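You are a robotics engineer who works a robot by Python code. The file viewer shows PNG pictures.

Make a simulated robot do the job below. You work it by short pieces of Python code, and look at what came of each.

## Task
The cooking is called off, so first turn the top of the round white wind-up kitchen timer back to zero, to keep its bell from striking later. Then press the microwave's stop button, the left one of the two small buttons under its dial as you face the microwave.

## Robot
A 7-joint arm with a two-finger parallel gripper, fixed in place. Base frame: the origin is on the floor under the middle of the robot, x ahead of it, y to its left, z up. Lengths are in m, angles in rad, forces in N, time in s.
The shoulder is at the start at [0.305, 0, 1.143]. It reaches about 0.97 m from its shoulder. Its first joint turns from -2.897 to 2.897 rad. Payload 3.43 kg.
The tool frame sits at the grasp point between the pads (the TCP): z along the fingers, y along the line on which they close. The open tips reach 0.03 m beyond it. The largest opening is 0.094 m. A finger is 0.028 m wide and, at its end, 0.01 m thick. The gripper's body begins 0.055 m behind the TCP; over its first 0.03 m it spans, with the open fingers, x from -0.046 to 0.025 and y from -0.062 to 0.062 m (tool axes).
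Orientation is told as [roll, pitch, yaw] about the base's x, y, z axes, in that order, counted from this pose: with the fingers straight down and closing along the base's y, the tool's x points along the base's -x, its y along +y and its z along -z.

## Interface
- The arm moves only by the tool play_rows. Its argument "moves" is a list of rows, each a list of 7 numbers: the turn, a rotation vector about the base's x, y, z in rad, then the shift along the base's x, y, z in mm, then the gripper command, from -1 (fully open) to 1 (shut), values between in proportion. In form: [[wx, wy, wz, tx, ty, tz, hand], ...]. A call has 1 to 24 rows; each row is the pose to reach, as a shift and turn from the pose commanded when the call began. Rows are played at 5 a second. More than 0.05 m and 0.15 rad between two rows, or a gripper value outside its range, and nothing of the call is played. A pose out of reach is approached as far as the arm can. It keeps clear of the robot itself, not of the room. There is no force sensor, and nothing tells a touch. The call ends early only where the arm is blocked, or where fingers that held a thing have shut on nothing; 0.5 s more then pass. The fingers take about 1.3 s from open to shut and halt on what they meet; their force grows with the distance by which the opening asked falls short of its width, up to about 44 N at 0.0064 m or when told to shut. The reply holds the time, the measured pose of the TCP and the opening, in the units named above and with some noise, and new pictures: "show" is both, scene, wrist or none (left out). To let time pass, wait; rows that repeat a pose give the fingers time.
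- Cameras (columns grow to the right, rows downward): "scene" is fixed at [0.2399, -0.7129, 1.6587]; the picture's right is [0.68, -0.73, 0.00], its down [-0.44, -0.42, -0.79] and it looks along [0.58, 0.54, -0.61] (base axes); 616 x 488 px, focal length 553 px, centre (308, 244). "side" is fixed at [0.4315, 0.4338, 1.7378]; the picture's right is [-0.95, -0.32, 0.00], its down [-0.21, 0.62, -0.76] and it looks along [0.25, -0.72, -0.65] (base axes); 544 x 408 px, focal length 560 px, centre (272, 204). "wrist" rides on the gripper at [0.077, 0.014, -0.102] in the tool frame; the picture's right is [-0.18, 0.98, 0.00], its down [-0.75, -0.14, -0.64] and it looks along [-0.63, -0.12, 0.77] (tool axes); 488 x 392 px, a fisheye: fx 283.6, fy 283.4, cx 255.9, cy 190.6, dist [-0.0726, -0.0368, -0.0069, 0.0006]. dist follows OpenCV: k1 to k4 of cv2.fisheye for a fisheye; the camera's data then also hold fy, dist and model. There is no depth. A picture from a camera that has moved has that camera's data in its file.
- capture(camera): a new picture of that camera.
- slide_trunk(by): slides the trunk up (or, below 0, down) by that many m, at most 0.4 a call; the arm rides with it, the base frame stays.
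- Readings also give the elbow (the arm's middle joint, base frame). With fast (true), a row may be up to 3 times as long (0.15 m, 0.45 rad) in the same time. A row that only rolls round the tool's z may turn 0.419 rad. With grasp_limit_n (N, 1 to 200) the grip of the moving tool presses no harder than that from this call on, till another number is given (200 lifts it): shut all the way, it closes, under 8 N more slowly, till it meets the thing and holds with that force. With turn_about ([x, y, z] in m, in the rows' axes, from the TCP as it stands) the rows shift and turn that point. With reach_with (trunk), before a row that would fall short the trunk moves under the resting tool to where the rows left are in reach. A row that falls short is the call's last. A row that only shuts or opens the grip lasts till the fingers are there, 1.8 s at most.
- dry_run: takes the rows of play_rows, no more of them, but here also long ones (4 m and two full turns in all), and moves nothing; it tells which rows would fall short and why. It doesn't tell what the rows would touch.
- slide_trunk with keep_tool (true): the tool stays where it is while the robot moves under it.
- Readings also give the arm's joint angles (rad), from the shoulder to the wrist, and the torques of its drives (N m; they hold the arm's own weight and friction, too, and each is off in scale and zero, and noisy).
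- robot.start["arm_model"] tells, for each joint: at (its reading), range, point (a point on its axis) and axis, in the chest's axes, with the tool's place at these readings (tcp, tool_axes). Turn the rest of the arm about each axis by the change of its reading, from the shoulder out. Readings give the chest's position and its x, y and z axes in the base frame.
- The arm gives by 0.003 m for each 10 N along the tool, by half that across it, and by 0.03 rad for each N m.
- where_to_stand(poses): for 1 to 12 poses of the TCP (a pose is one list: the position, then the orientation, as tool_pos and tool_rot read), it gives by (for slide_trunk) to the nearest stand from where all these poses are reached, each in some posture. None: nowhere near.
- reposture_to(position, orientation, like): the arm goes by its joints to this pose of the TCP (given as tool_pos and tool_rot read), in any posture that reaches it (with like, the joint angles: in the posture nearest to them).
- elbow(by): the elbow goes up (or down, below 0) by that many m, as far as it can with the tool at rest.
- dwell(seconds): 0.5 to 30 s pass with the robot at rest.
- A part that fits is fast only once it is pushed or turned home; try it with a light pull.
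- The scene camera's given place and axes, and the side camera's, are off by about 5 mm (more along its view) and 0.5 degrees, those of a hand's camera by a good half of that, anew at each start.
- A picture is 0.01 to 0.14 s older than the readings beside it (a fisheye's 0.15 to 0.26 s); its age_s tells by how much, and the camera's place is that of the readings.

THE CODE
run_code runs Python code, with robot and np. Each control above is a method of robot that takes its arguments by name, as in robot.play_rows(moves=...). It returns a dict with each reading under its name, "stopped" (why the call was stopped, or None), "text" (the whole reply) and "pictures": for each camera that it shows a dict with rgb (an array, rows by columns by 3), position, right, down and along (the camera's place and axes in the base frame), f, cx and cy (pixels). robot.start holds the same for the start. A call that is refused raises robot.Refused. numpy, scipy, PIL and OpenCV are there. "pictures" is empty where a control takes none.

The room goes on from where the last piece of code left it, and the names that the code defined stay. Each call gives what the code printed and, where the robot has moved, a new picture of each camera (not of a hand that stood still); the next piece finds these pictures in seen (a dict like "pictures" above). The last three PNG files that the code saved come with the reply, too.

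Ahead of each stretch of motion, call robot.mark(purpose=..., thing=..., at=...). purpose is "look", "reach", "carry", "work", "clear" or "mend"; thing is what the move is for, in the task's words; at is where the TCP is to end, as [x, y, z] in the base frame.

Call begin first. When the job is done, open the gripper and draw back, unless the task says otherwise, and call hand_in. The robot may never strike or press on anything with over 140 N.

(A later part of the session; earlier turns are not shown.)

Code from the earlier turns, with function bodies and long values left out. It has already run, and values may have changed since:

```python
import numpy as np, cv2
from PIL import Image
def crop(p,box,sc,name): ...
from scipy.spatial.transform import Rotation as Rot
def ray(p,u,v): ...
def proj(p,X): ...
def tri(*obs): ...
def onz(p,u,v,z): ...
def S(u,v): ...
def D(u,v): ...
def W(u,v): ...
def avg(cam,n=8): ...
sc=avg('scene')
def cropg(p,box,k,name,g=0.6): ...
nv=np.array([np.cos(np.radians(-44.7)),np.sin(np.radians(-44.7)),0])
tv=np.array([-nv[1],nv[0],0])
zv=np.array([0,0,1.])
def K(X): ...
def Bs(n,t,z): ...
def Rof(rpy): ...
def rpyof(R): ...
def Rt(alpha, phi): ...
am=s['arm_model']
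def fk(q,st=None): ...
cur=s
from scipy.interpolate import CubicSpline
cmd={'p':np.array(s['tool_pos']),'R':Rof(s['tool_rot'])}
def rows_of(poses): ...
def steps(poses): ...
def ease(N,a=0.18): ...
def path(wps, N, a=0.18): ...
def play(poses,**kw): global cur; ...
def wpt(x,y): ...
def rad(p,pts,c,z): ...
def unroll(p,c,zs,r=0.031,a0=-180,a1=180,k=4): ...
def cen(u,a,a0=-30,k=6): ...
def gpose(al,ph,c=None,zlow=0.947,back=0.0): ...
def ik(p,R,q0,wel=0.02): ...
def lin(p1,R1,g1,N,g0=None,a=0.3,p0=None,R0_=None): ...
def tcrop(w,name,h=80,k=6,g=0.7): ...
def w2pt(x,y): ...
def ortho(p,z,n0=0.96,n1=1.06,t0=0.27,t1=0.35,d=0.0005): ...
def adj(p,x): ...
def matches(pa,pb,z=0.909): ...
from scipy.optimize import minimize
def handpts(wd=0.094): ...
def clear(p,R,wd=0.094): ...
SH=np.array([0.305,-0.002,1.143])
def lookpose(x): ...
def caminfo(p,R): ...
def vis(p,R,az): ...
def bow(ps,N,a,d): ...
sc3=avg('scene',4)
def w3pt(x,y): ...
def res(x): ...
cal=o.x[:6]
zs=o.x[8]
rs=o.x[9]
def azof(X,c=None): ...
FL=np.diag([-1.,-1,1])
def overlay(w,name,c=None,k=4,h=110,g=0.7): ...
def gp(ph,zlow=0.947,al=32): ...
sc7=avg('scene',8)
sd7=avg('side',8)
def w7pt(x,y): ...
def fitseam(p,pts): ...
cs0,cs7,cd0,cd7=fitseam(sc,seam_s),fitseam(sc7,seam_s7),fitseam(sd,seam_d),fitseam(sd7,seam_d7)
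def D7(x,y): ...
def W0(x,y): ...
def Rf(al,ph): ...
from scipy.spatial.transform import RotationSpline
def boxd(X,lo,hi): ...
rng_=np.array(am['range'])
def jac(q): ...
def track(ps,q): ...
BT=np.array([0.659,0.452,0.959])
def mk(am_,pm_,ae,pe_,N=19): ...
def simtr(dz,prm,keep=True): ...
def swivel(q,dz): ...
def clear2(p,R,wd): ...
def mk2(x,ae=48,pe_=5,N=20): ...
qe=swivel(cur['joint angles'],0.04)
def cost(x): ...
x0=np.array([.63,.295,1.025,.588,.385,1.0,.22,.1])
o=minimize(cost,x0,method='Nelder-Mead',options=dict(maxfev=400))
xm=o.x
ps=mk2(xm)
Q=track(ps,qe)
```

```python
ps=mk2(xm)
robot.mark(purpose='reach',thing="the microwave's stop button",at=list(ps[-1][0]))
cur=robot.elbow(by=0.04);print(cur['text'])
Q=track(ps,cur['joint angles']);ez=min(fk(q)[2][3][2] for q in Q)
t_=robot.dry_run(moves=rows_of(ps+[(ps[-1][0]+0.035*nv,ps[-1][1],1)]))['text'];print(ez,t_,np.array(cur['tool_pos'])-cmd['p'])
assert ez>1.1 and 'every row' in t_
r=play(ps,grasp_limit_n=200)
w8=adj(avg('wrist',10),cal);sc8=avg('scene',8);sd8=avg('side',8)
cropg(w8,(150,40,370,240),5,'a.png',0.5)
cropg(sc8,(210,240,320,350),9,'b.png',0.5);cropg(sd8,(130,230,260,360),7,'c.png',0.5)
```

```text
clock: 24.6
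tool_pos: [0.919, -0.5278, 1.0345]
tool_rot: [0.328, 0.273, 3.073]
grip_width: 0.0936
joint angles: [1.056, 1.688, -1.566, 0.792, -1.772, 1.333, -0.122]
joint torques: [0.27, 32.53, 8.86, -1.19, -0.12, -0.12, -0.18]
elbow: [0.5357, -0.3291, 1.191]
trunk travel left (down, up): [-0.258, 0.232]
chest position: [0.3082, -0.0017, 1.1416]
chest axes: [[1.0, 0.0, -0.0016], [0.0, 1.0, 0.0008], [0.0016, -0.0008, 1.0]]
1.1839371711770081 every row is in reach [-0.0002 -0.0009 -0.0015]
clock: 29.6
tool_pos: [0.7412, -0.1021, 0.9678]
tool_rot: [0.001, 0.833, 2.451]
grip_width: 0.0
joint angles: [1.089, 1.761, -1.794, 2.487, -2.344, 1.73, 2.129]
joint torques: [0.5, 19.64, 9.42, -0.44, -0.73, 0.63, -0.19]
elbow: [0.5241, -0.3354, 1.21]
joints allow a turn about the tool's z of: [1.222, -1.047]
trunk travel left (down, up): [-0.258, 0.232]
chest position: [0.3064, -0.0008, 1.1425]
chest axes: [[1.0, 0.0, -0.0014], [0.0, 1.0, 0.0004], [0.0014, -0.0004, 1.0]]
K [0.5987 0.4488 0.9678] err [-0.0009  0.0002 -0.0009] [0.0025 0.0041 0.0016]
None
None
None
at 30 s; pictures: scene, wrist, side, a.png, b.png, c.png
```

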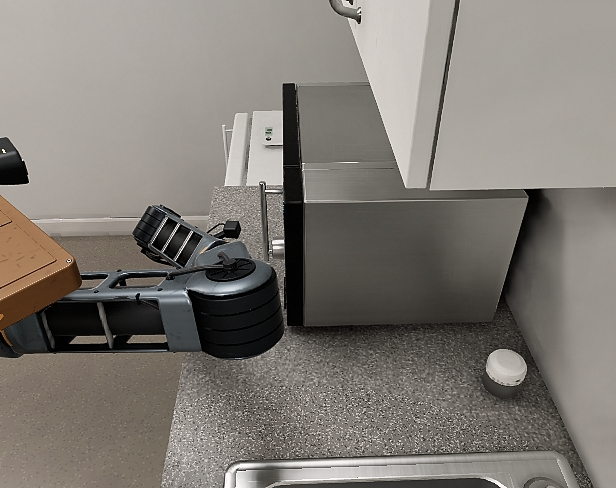

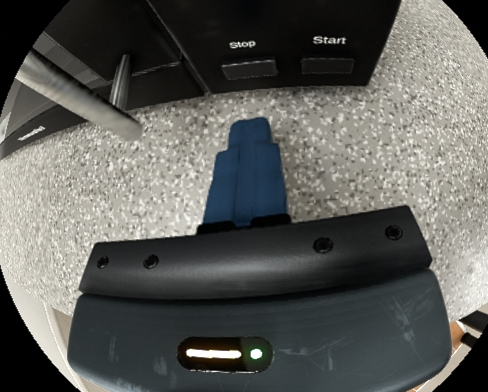

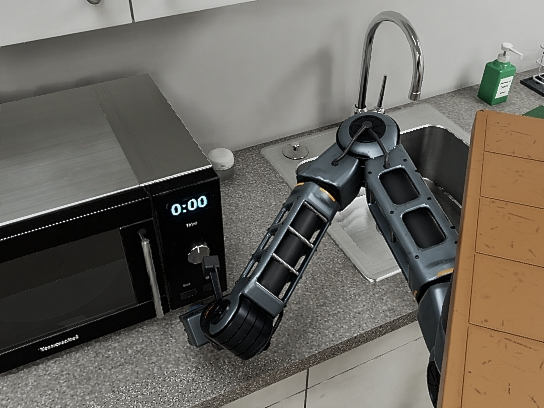

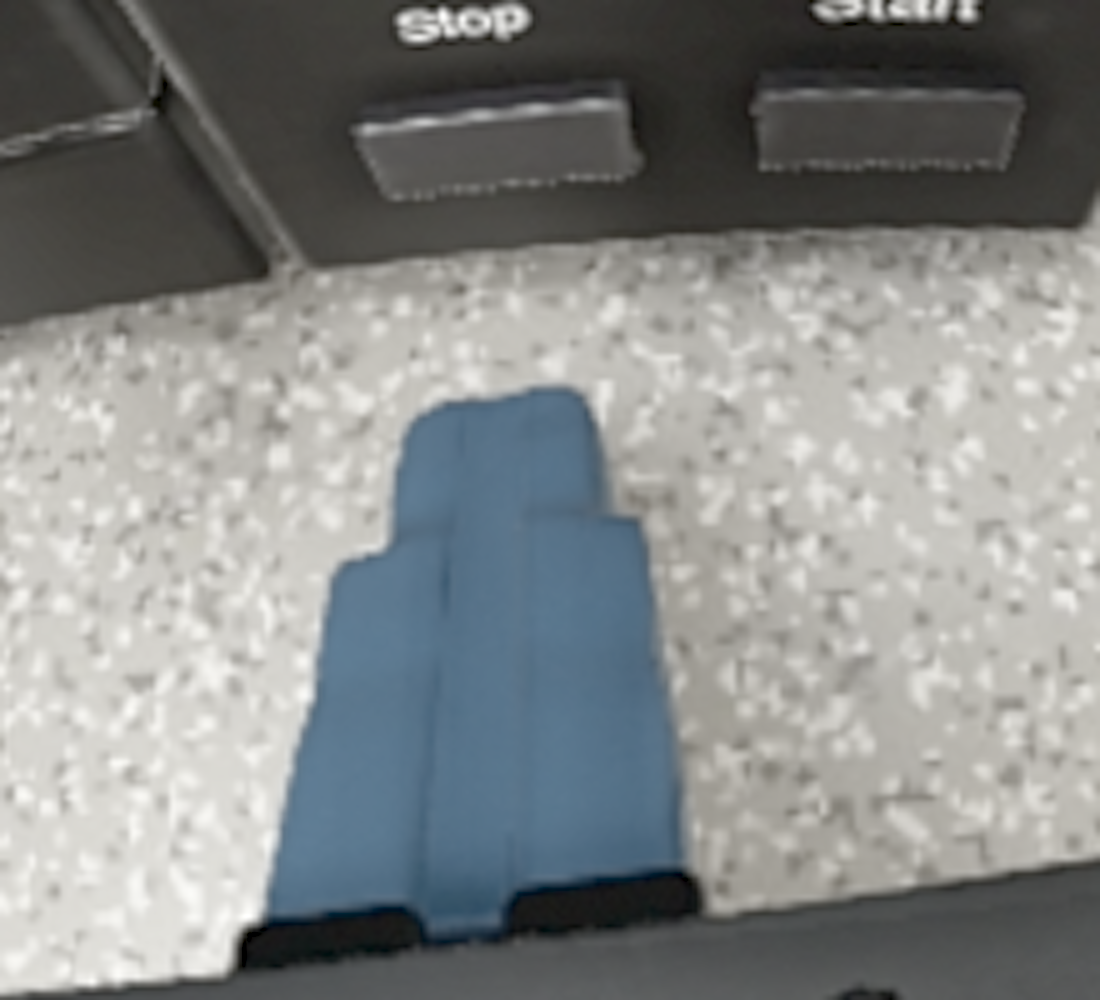

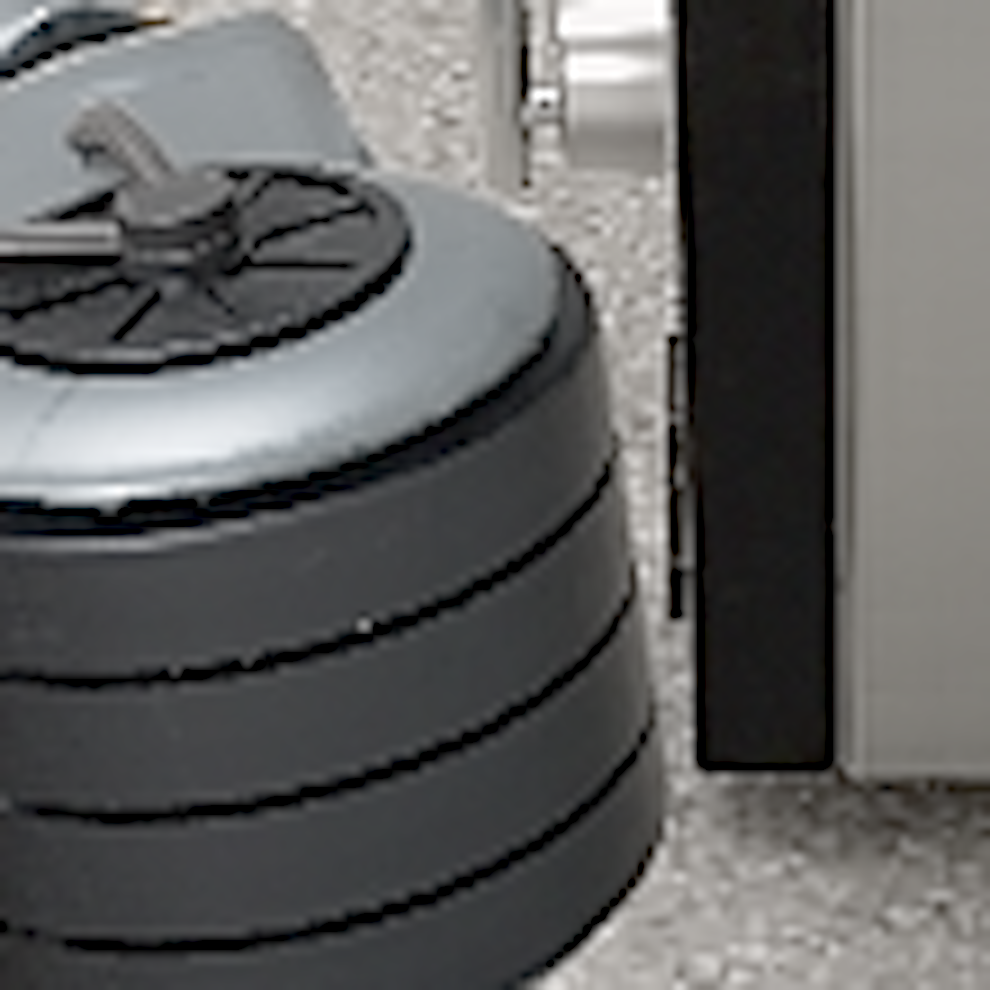

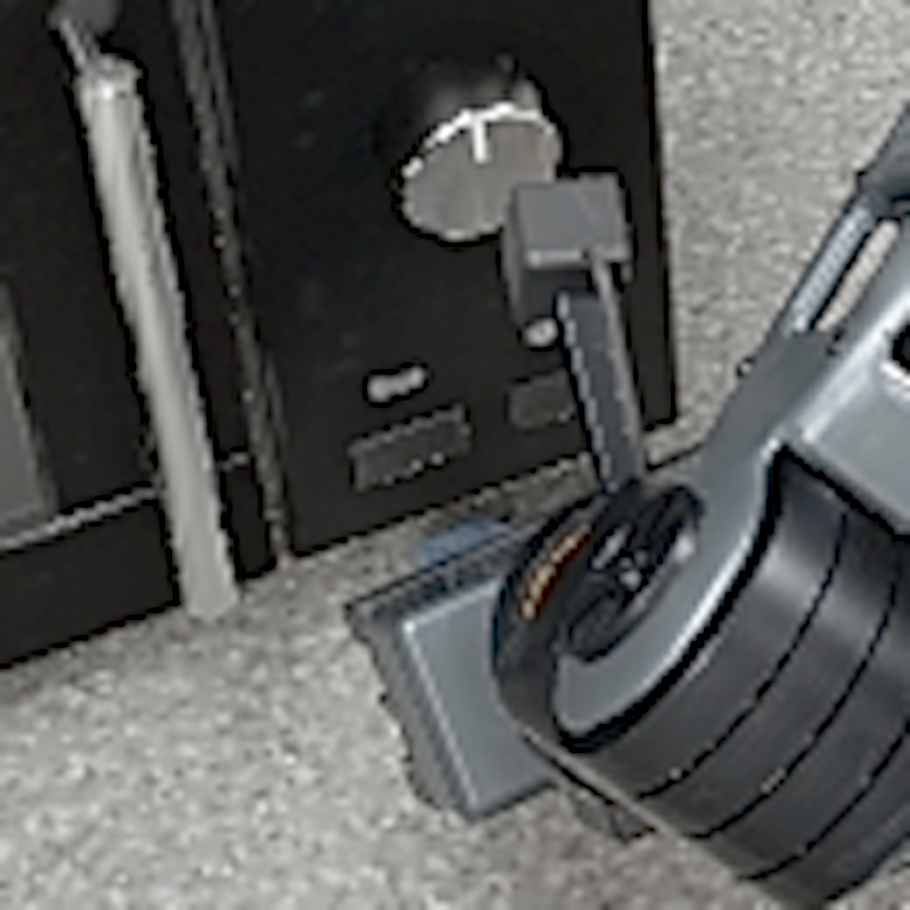

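```python
def dif(a,b):
    A_=a['f32'][365:388,486:525].mean(2);B_=b['f32'][365:388,486:525].mean(2)
    d=np.log(A_)-np.log(B_);d=(d-cv2.GaussianBlur(d,(0,0),1.5));m=A_>110;return d[m].std(),np.abs(d[m]).max()
print('ticking before',dif(sc,sc3),'now',dif(sc7,sc8))
def reg(p,b,z=0.9095):
    a=ortho(w8,z,*b);a=cv2.GaussianBlur(a,(0,0),2);B_=ortho(p,z,b[0]-.015,b[1]+.015,b[2]-.015,b[3]+.015)
    m=cv2.matchTemplate(B_,a,cv2.TM_CCOEFF_NORMED);_,mx,_,l=cv2.minMaxLoc(m);return (np.array(l)-30)*.0005,round(mx,2)
for b in[(.60,.65,.36,.42),(.59,.64,.33,.40),(.64,.70,.28,.35),(.585,.615,.48,.53)]:print(b,reg(sc,b),reg(sd7,b))
def w8pt(x,y):return (w8,150+x/5-.5,40+y/5-.5)
ds=reg(sc,(.60,.65,.36,.42))[0];dd=reg(sd7,(.60,.65,.36,.42))[0]
scc=dict(sc8);scc['position']=sc8['position']-Bs(*ds,0);sdc=dict(sd8);sdc['position']=sd8['position']-Bs(*dd,0)
for nm,S_,D_ in(('raw',sc8,sd8),('reg',scc,sdc)):
    print(nm)
    X,e=tri(w8pt(503,151),(S_,210+670/9-.5,240+412/9-.5),(D_,130+411/7-.5,230+450/7-.5));print('stop',K(X),e)
    X,e=tri(w8pt(1088,226),(S_,210+698/9-.5,240+770/9-.5),(D_,130+680/7-.5,230+420/7-.5));print('corner',K(X),e)
p8=np.array(cur['tool_pos']);R8=Rof(cur['tool_rot']);tip=p8+R8@[.014,0,.03];print('tip',K(tip),(proj(w8,tip)[0]+.5-[150,40])*5)
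def onn(p,u,v,n):
    o,d=ray(p,u,v);return K(o+d*(n-o@nv)/(d@nv))
for n_ in(.657,.661):print([onn(*w8pt(*a),n_) for a in[(357,133),(625,100),(393,200),(636,174)]])
print([np.round(robot.capture(camera='wrist').get('joint torques',0),2) for i in range(1)])
```

```text
ticking before (np.float64(0.054724696106168196), np.float64(0.4826422603800018)) now (np.float64(0.007304262035594866), np.float64(0.042106081239212965))
(0.6, 0.65, 0.36, 0.42) (array([-0.0065, -0.003 ]), 0.87) (array([-0.003 ,  0.0035]), 0.88)
(0.59, 0.64, 0.33, 0.4) (array([-0.0065, -0.003 ]), 0.86) (array([-0.003 ,  0.0035]), 0.87)
(0.64, 0.7, 0.28, 0.35) (array([-0.006, -0.003]), 0.87) (array([-0.0025,  0.003 ]), 0.87)
(0.585, 0.615, 0.48, 0.53) (array([-0.0075, -0.002 ]), 0.54) (array([-0.003,  0.005]), 0.58)
raw
stop [0.6584 0.4503 0.9568] [0.003, 0.0046, 0.0032]
corner [0.6629 0.3757 0.9257] [0.0029, 0.0042, 0.0027]
reg
stop [0.6617 0.4494 0.9573] [0.0002, 0.0007, 0.0009]
corner [0.666  0.3748 0.9264] [0.0003, 0.0001, 0.0004]
tip [0.6302 0.4516 0.958 ] [489.1097 402.7379]
[array([0.657 , 0.4624, 0.9715]), array([0.657 , 0.435 , 0.9723]), array([0.657 , 0.462 , 0.9564]), array([0.657 , 0.435 , 0.9569])]
[array([0.661 , 0.464 , 0.9656]), array([0.661 , 0.4352, 0.9664]), array([0.661 , 0.4636, 0.9497]), array([0.661 , 0.4352, 0.9502])]
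[np.int64(0)]
at 30 s; pictures: none, as the robot has not moved
```

```python
p0=cmd['p'].copy();Rp=cmd['R'].copy();tq0=np.array(cur['joint torques'])
ps=[(p0+Bs(d,-0.0015*min(1,d/.021),-0.001*min(1,d/.021)),Rp,1) for d in(0.008,0.019,0.027,0.032,0.035,0.0365)]
robot.mark(purpose='work',thing="the microwave's stop button",at=list(ps[-1][0]))
r=play(ps)
w9=adj(avg('wrist',8),cal);sc9=avg('scene',4)
print('tip',K(np.array(cur['tool_pos'])+Rof(cur['tool_rot'])@[.014,0,.03]))
t,Rr,J=jac(np.array(cur['joint angles']));print('F',K(np.linalg.lstsq(J[:3].T,np.array(cur['joint torques'])-tq0,rcond=None)[0]))
cropg(w9,(170,50,390,190),5,'a.png',0.5)
cropg(sc9,(250,240,320,340),9,'b.png',0.5)
```

```text
clock: 30.9
tool_pos: [0.7616, -0.1264, 0.9676]
tool_rot: [0.005, 0.825, 2.452]
grip_width: 0.0
joint angles: [1.134, 1.777, -1.799, 2.421, -2.354, 1.635, 2.056]
joint torques: [2.49, 23.1, 11.48, -6.45, -2.72, 1.3, -0.19]
elbow: [0.5103, -0.3433, 1.2155]
joints allow a turn about the tool's z of: [1.396, -1.047]
trunk travel left (down, up): [-0.258, 0.232]
chest position: [0.3056, 0.0005, 1.1409]
chest axes: [[1.0, 0.0001, -0.0011], [-0.0001, 1.0, 0.0001], [0.0011, -0.0001, 1.0]]
K [0.6303 0.4459 0.9676] err [-0.0054  0.0027 -0.0001] [ 0.0055  0.012  -0.0004]
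None
None
tip [0.6617 0.4486 0.9575]
F [14.8244  3.2588  3.2005]
at 31 s; pictures: scene, wrist, side, a.png, b.png
```

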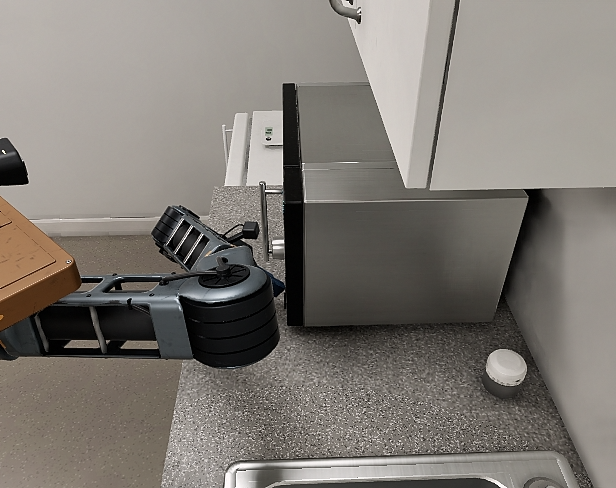

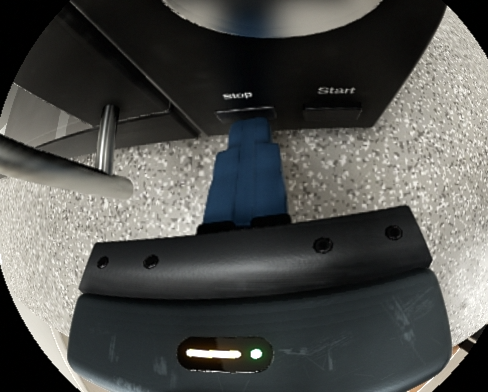

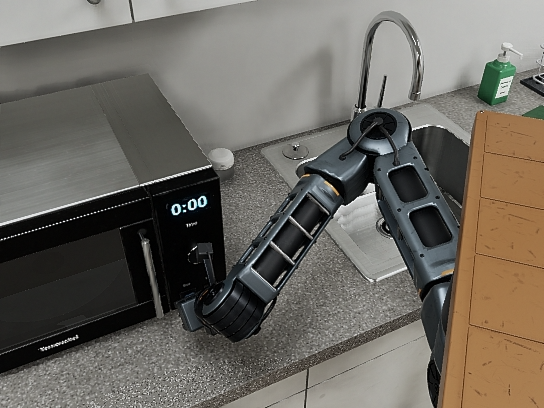

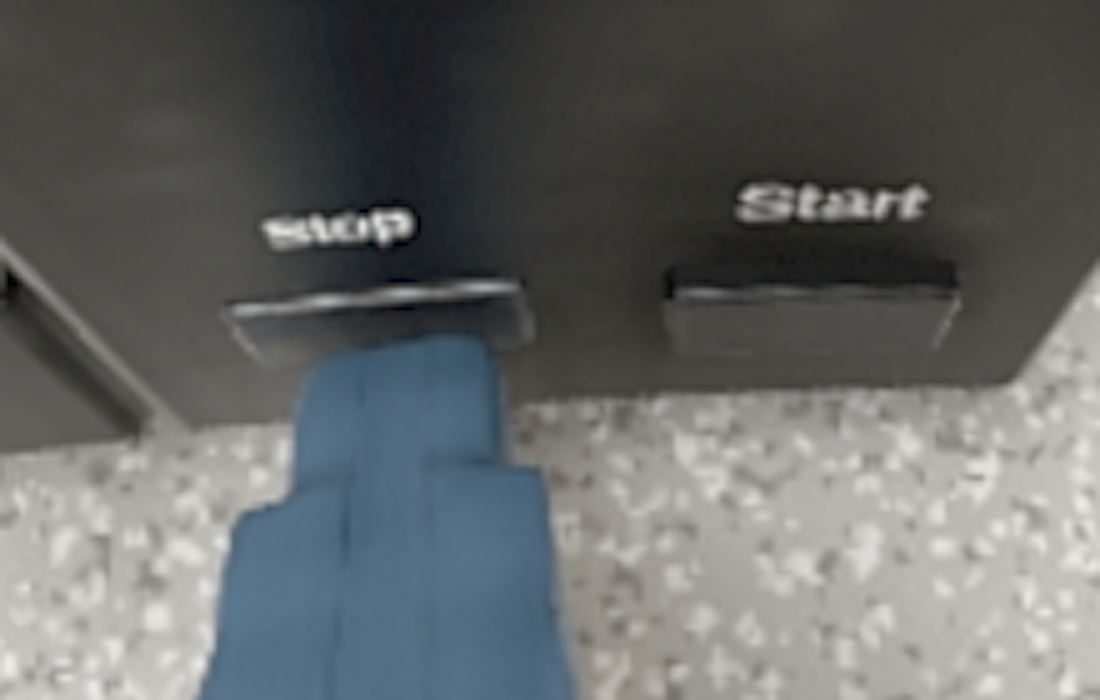

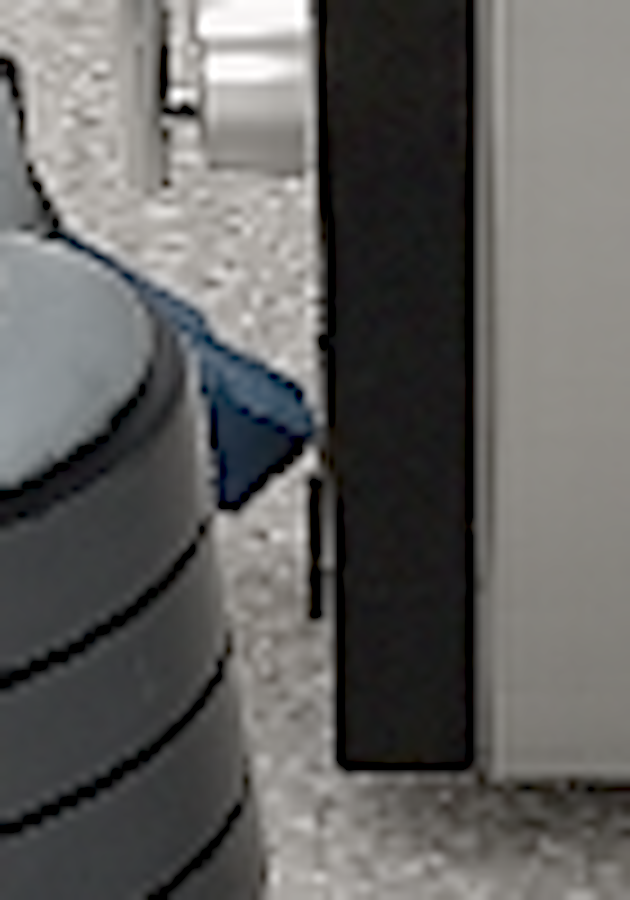

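```python
k1=K(cmd['p'])
ps=path([(*k1,48,5,1),(0.60,k1[1]+.002,k1[2]+.003,47,5,1),(0.555,0.465,0.995,42,6,0.6),(0.50,0.495,1.06,36,8,-1)],9,0.3)
cl=np.array([clear2(p,R,.094*min(1,(1-g)/2)) for p,R,g in ps]);print(cl)
t_=robot.dry_run(moves=rows_of(ps))['text'];print(steps(ps),t_,np.round(track(ps,cur['joint angles']),2)[-1])
assert 'every row' in t_
robot.mark(purpose='clear',thing="the microwave's stop button",at=list(ps[-1][0]))
r=play(ps)
sc10=avg('scene',8);sd10=avg('side',6)
print('timer change',dif(sc7,sc10))
cropg(sd10,(130,135,260,335),5,'a.png',0.6);cropg(sc10,(250,170,550,420),3,'b.png',0.6)
```

```text
[[0.     0.0249 0.     0.3702 0.0253]
 [0.0156 0.0352 0.0158 0.3857 0.0261]
 [0.0399 0.0531 0.034  0.4083 0.0316]
 [0.0627 0.0697 0.0295 0.4306 0.0438]
 [0.0821 0.0777 0.0409 0.4492 0.0601]
 [0.0983 0.0816 0.0589 0.4645 0.0786]
 [0.1118 0.0892 0.0758 0.478  0.0975]
 [0.1201 0.0962 0.0876 0.4867 0.1103]
 [0.1234 0.0994 0.0927 0.4903 0.1155]]
(np.float64(0.027546866879840207), 3.141294812259822) would fall short: row 3, 4, 5, 6, 7, 8, 9 (row 3: joint 6, 7 at its end (1 is at the shoulder); short by 0.01 m and 1.955 rad; another posture of the arm reaches the last pose; with reach_with the robot looks for a place from which the rows are in reach) [ 0.68  2.79 -2.12  2.48 -1.59  0.77 -0.84]
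Traceback (most recent call last):
  File "code32", line 6, in <module>
    assert 'every row' in t_
           ^^^^^^^^^^^^^^^^^
AssertionError
at 31 s; pictures: scene, wrist, side
```

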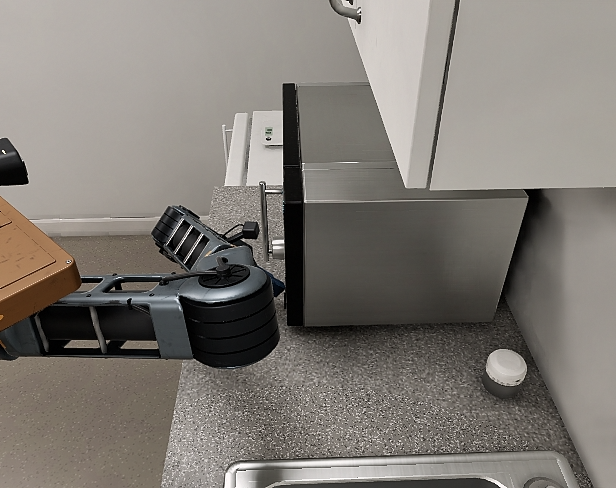

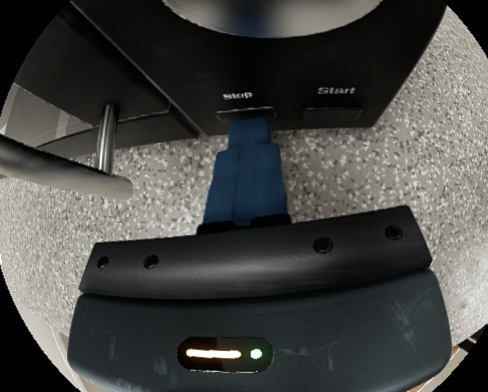

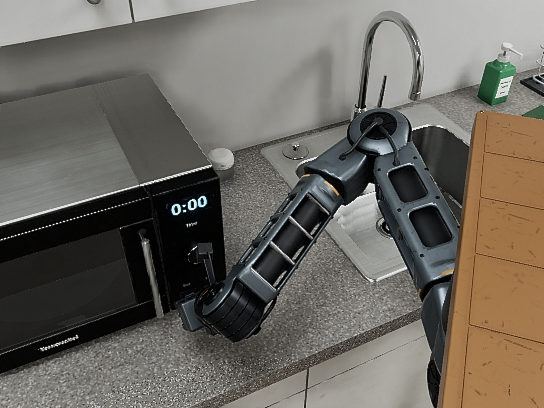

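```python
ps=[(p,R@FL,g) for p,R,g in ps]
cl=np.array([clear2(p,R,.094*min(1,(1-g)/2)) for p,R,g in ps]);print(cl)
t_=robot.dry_run(moves=rows_of(ps))['text'];print(steps(ps),t_,np.round(track(ps,cur['joint angles']),2)[-1])
assert 'every row' in t_ and steps(ps)[1]<0.1 and cl[1:].min()>0.012
robot.mark(purpose='clear',thing="the microwave's stop button",at=list(ps[-1][0]))
r=play(ps)
sc10=avg('scene',8);sd10=avg('side',6)
print('timer change',dif(sc7,sc10))
cropg(sd10,(130,135,260,335),5,'a.png',0.6);cropg(sc10,(250,170,550,420),3,'b.png',0.6)
```

```text
[[0.     0.0149 0.0133 0.3702 0.0253]
 [0.0156 0.0298 0.0299 0.3857 0.0261]
 [0.0399 0.0513 0.034  0.4083 0.0316]
 [0.0627 0.0707 0.0295 0.4306 0.0438]
 [0.0821 0.0777 0.0409 0.4492 0.0601]
 [0.0983 0.0816 0.0589 0.4645 0.0786]
 [0.1118 0.0892 0.0758 0.478  0.0975]
 [0.1201 0.0962 0.0876 0.4867 0.1103]
 [0.1234 0.0994 0.0927 0.4903 0.1155]]
(np.float64(0.027546866879840207), 0.047944393593187945) every row is in reach [ 0.92  1.85 -1.41  2.48 -1.78  1.82  2.17]
clock: 33.1
tool_pos: [0.7038, -0.0006, 1.0598]
tool_rot: [-0.002, 0.627, 2.496]
grip_width: 0.0941
joint angles: [0.922, 1.852, -1.407, 2.491, -1.777, 1.822, 2.185]
joint torques: [-0.05, 18.76, 9.24, -3.35, -0.67, 0.64, -0.17]
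elbow: [0.5672, -0.2832, 1.2612]
joints allow a turn about the tool's z of: [0.873, -2.618]
trunk travel left (down, up): [-0.258, 0.232]
chest position: [0.306, -0.0004, 1.1413]
chest axes: [[1.0, 0.0, -0.0015], [0.0, 1.0, 0.0002], [0.0015, -0.0002, 1.0]]
K [0.5007 0.4946 1.0598] err [ 0.0002 -0.0007 -0.0002] [ 0.0021  0.0001 -0.0039]
None
None
timer change (np.float64(0.009427485048947236), np.float64(0.15697729860274962))
at 33 s; pictures: scene, wrist, side, a.png, b.png
```

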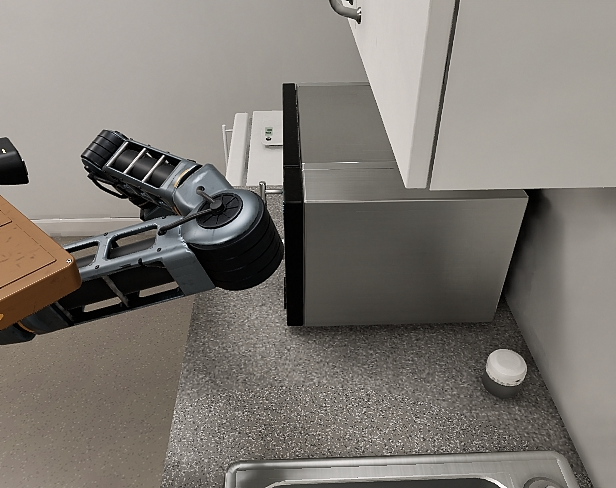

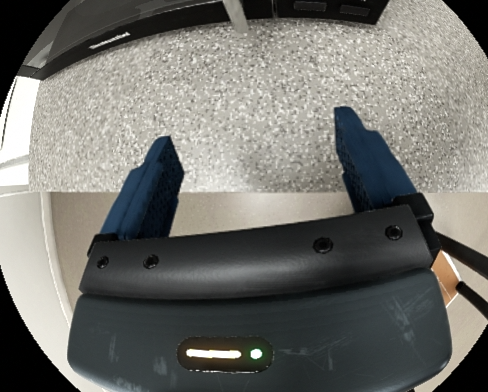

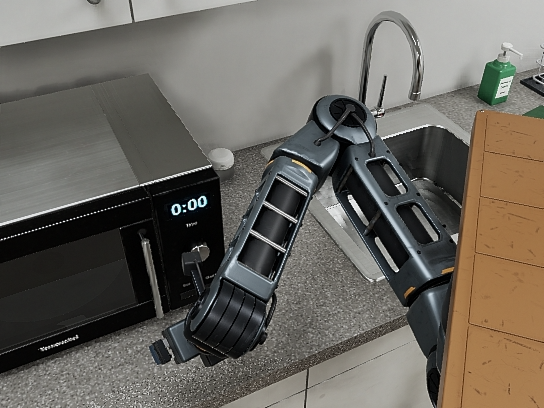

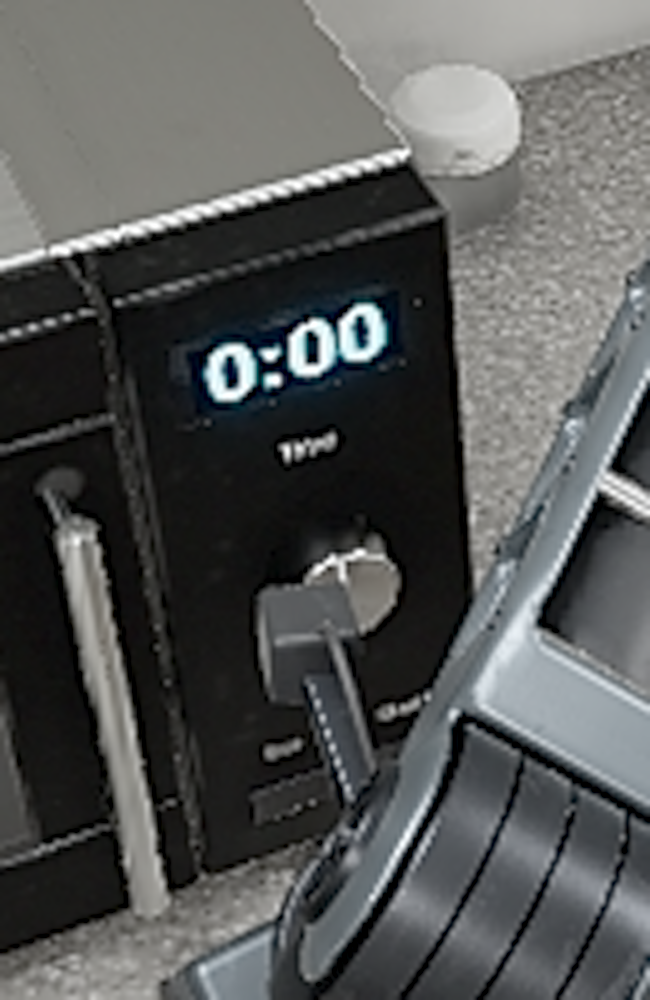

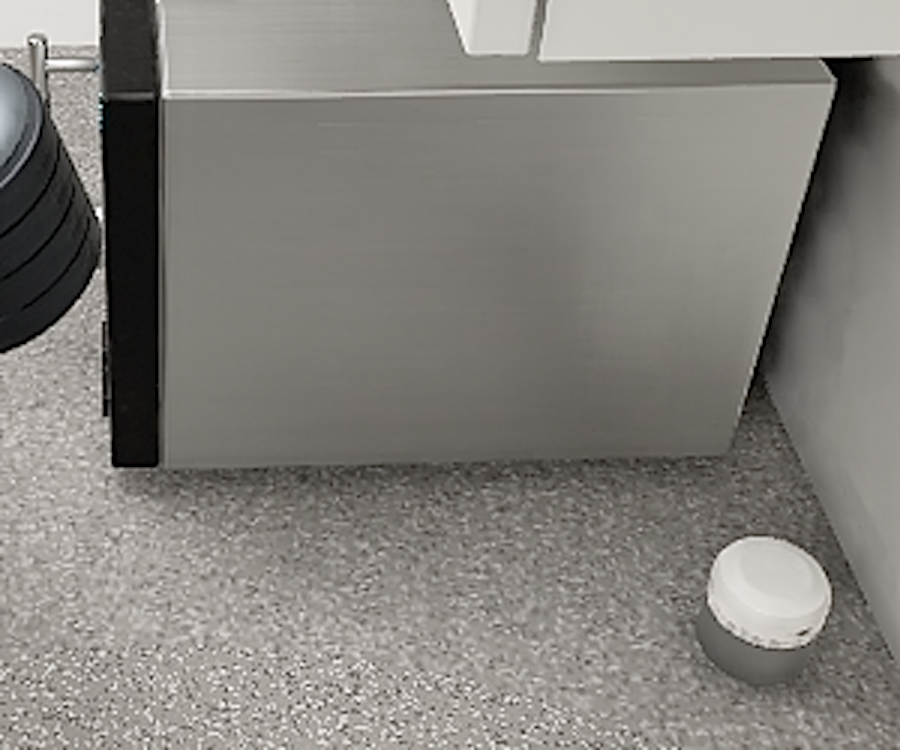

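```python
U=[unroll(p,cs0[0],zs,rs,-15,135,6)[100:360] for p in(sc,sc3)]+[unroll(p,cs7[0],zs,rs,-15,135,6)[100:360] for p in(sc7,sc8,sc10)]
Image.fromarray(np.vstack(U)).save('a.png')
print([cen(unroll(p,cs0[0],zs,rs,-30,150,6),96) for p in(sc,sc3)],[cen(unroll(p,cs7[0],zs,rs,-30,150,6),103) for p in(sc7,sc8,sc10)])
```

```text
[np.float64(95.86809953470122), np.float64(96.63341590123758)] [np.float64(103.89434475674385), np.float64(103.77595862302552), np.float64(103.78140213032643)]
at 33 s; pictures: a.png
```

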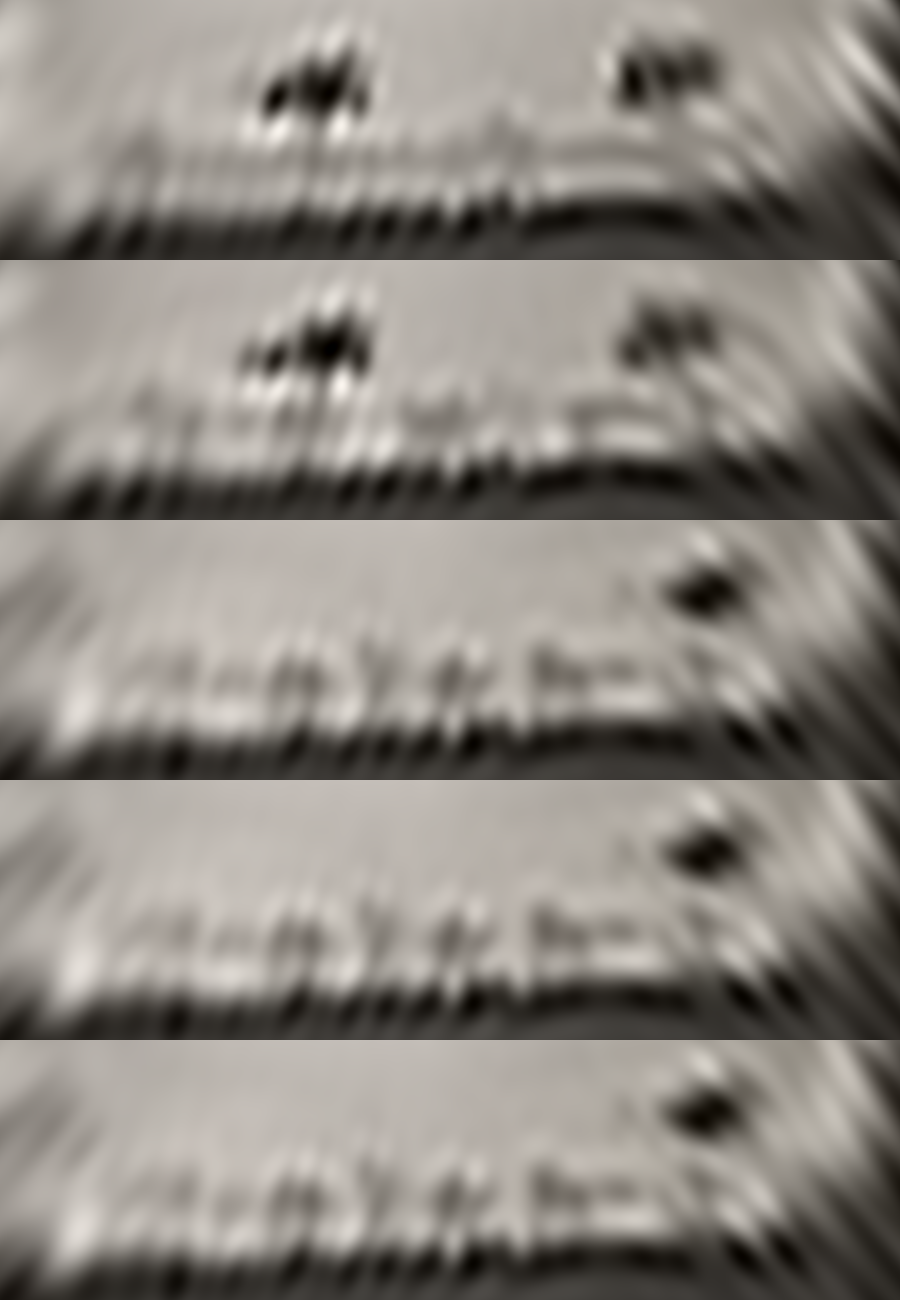

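Request:
hand_in()

```text
Handed in.
```

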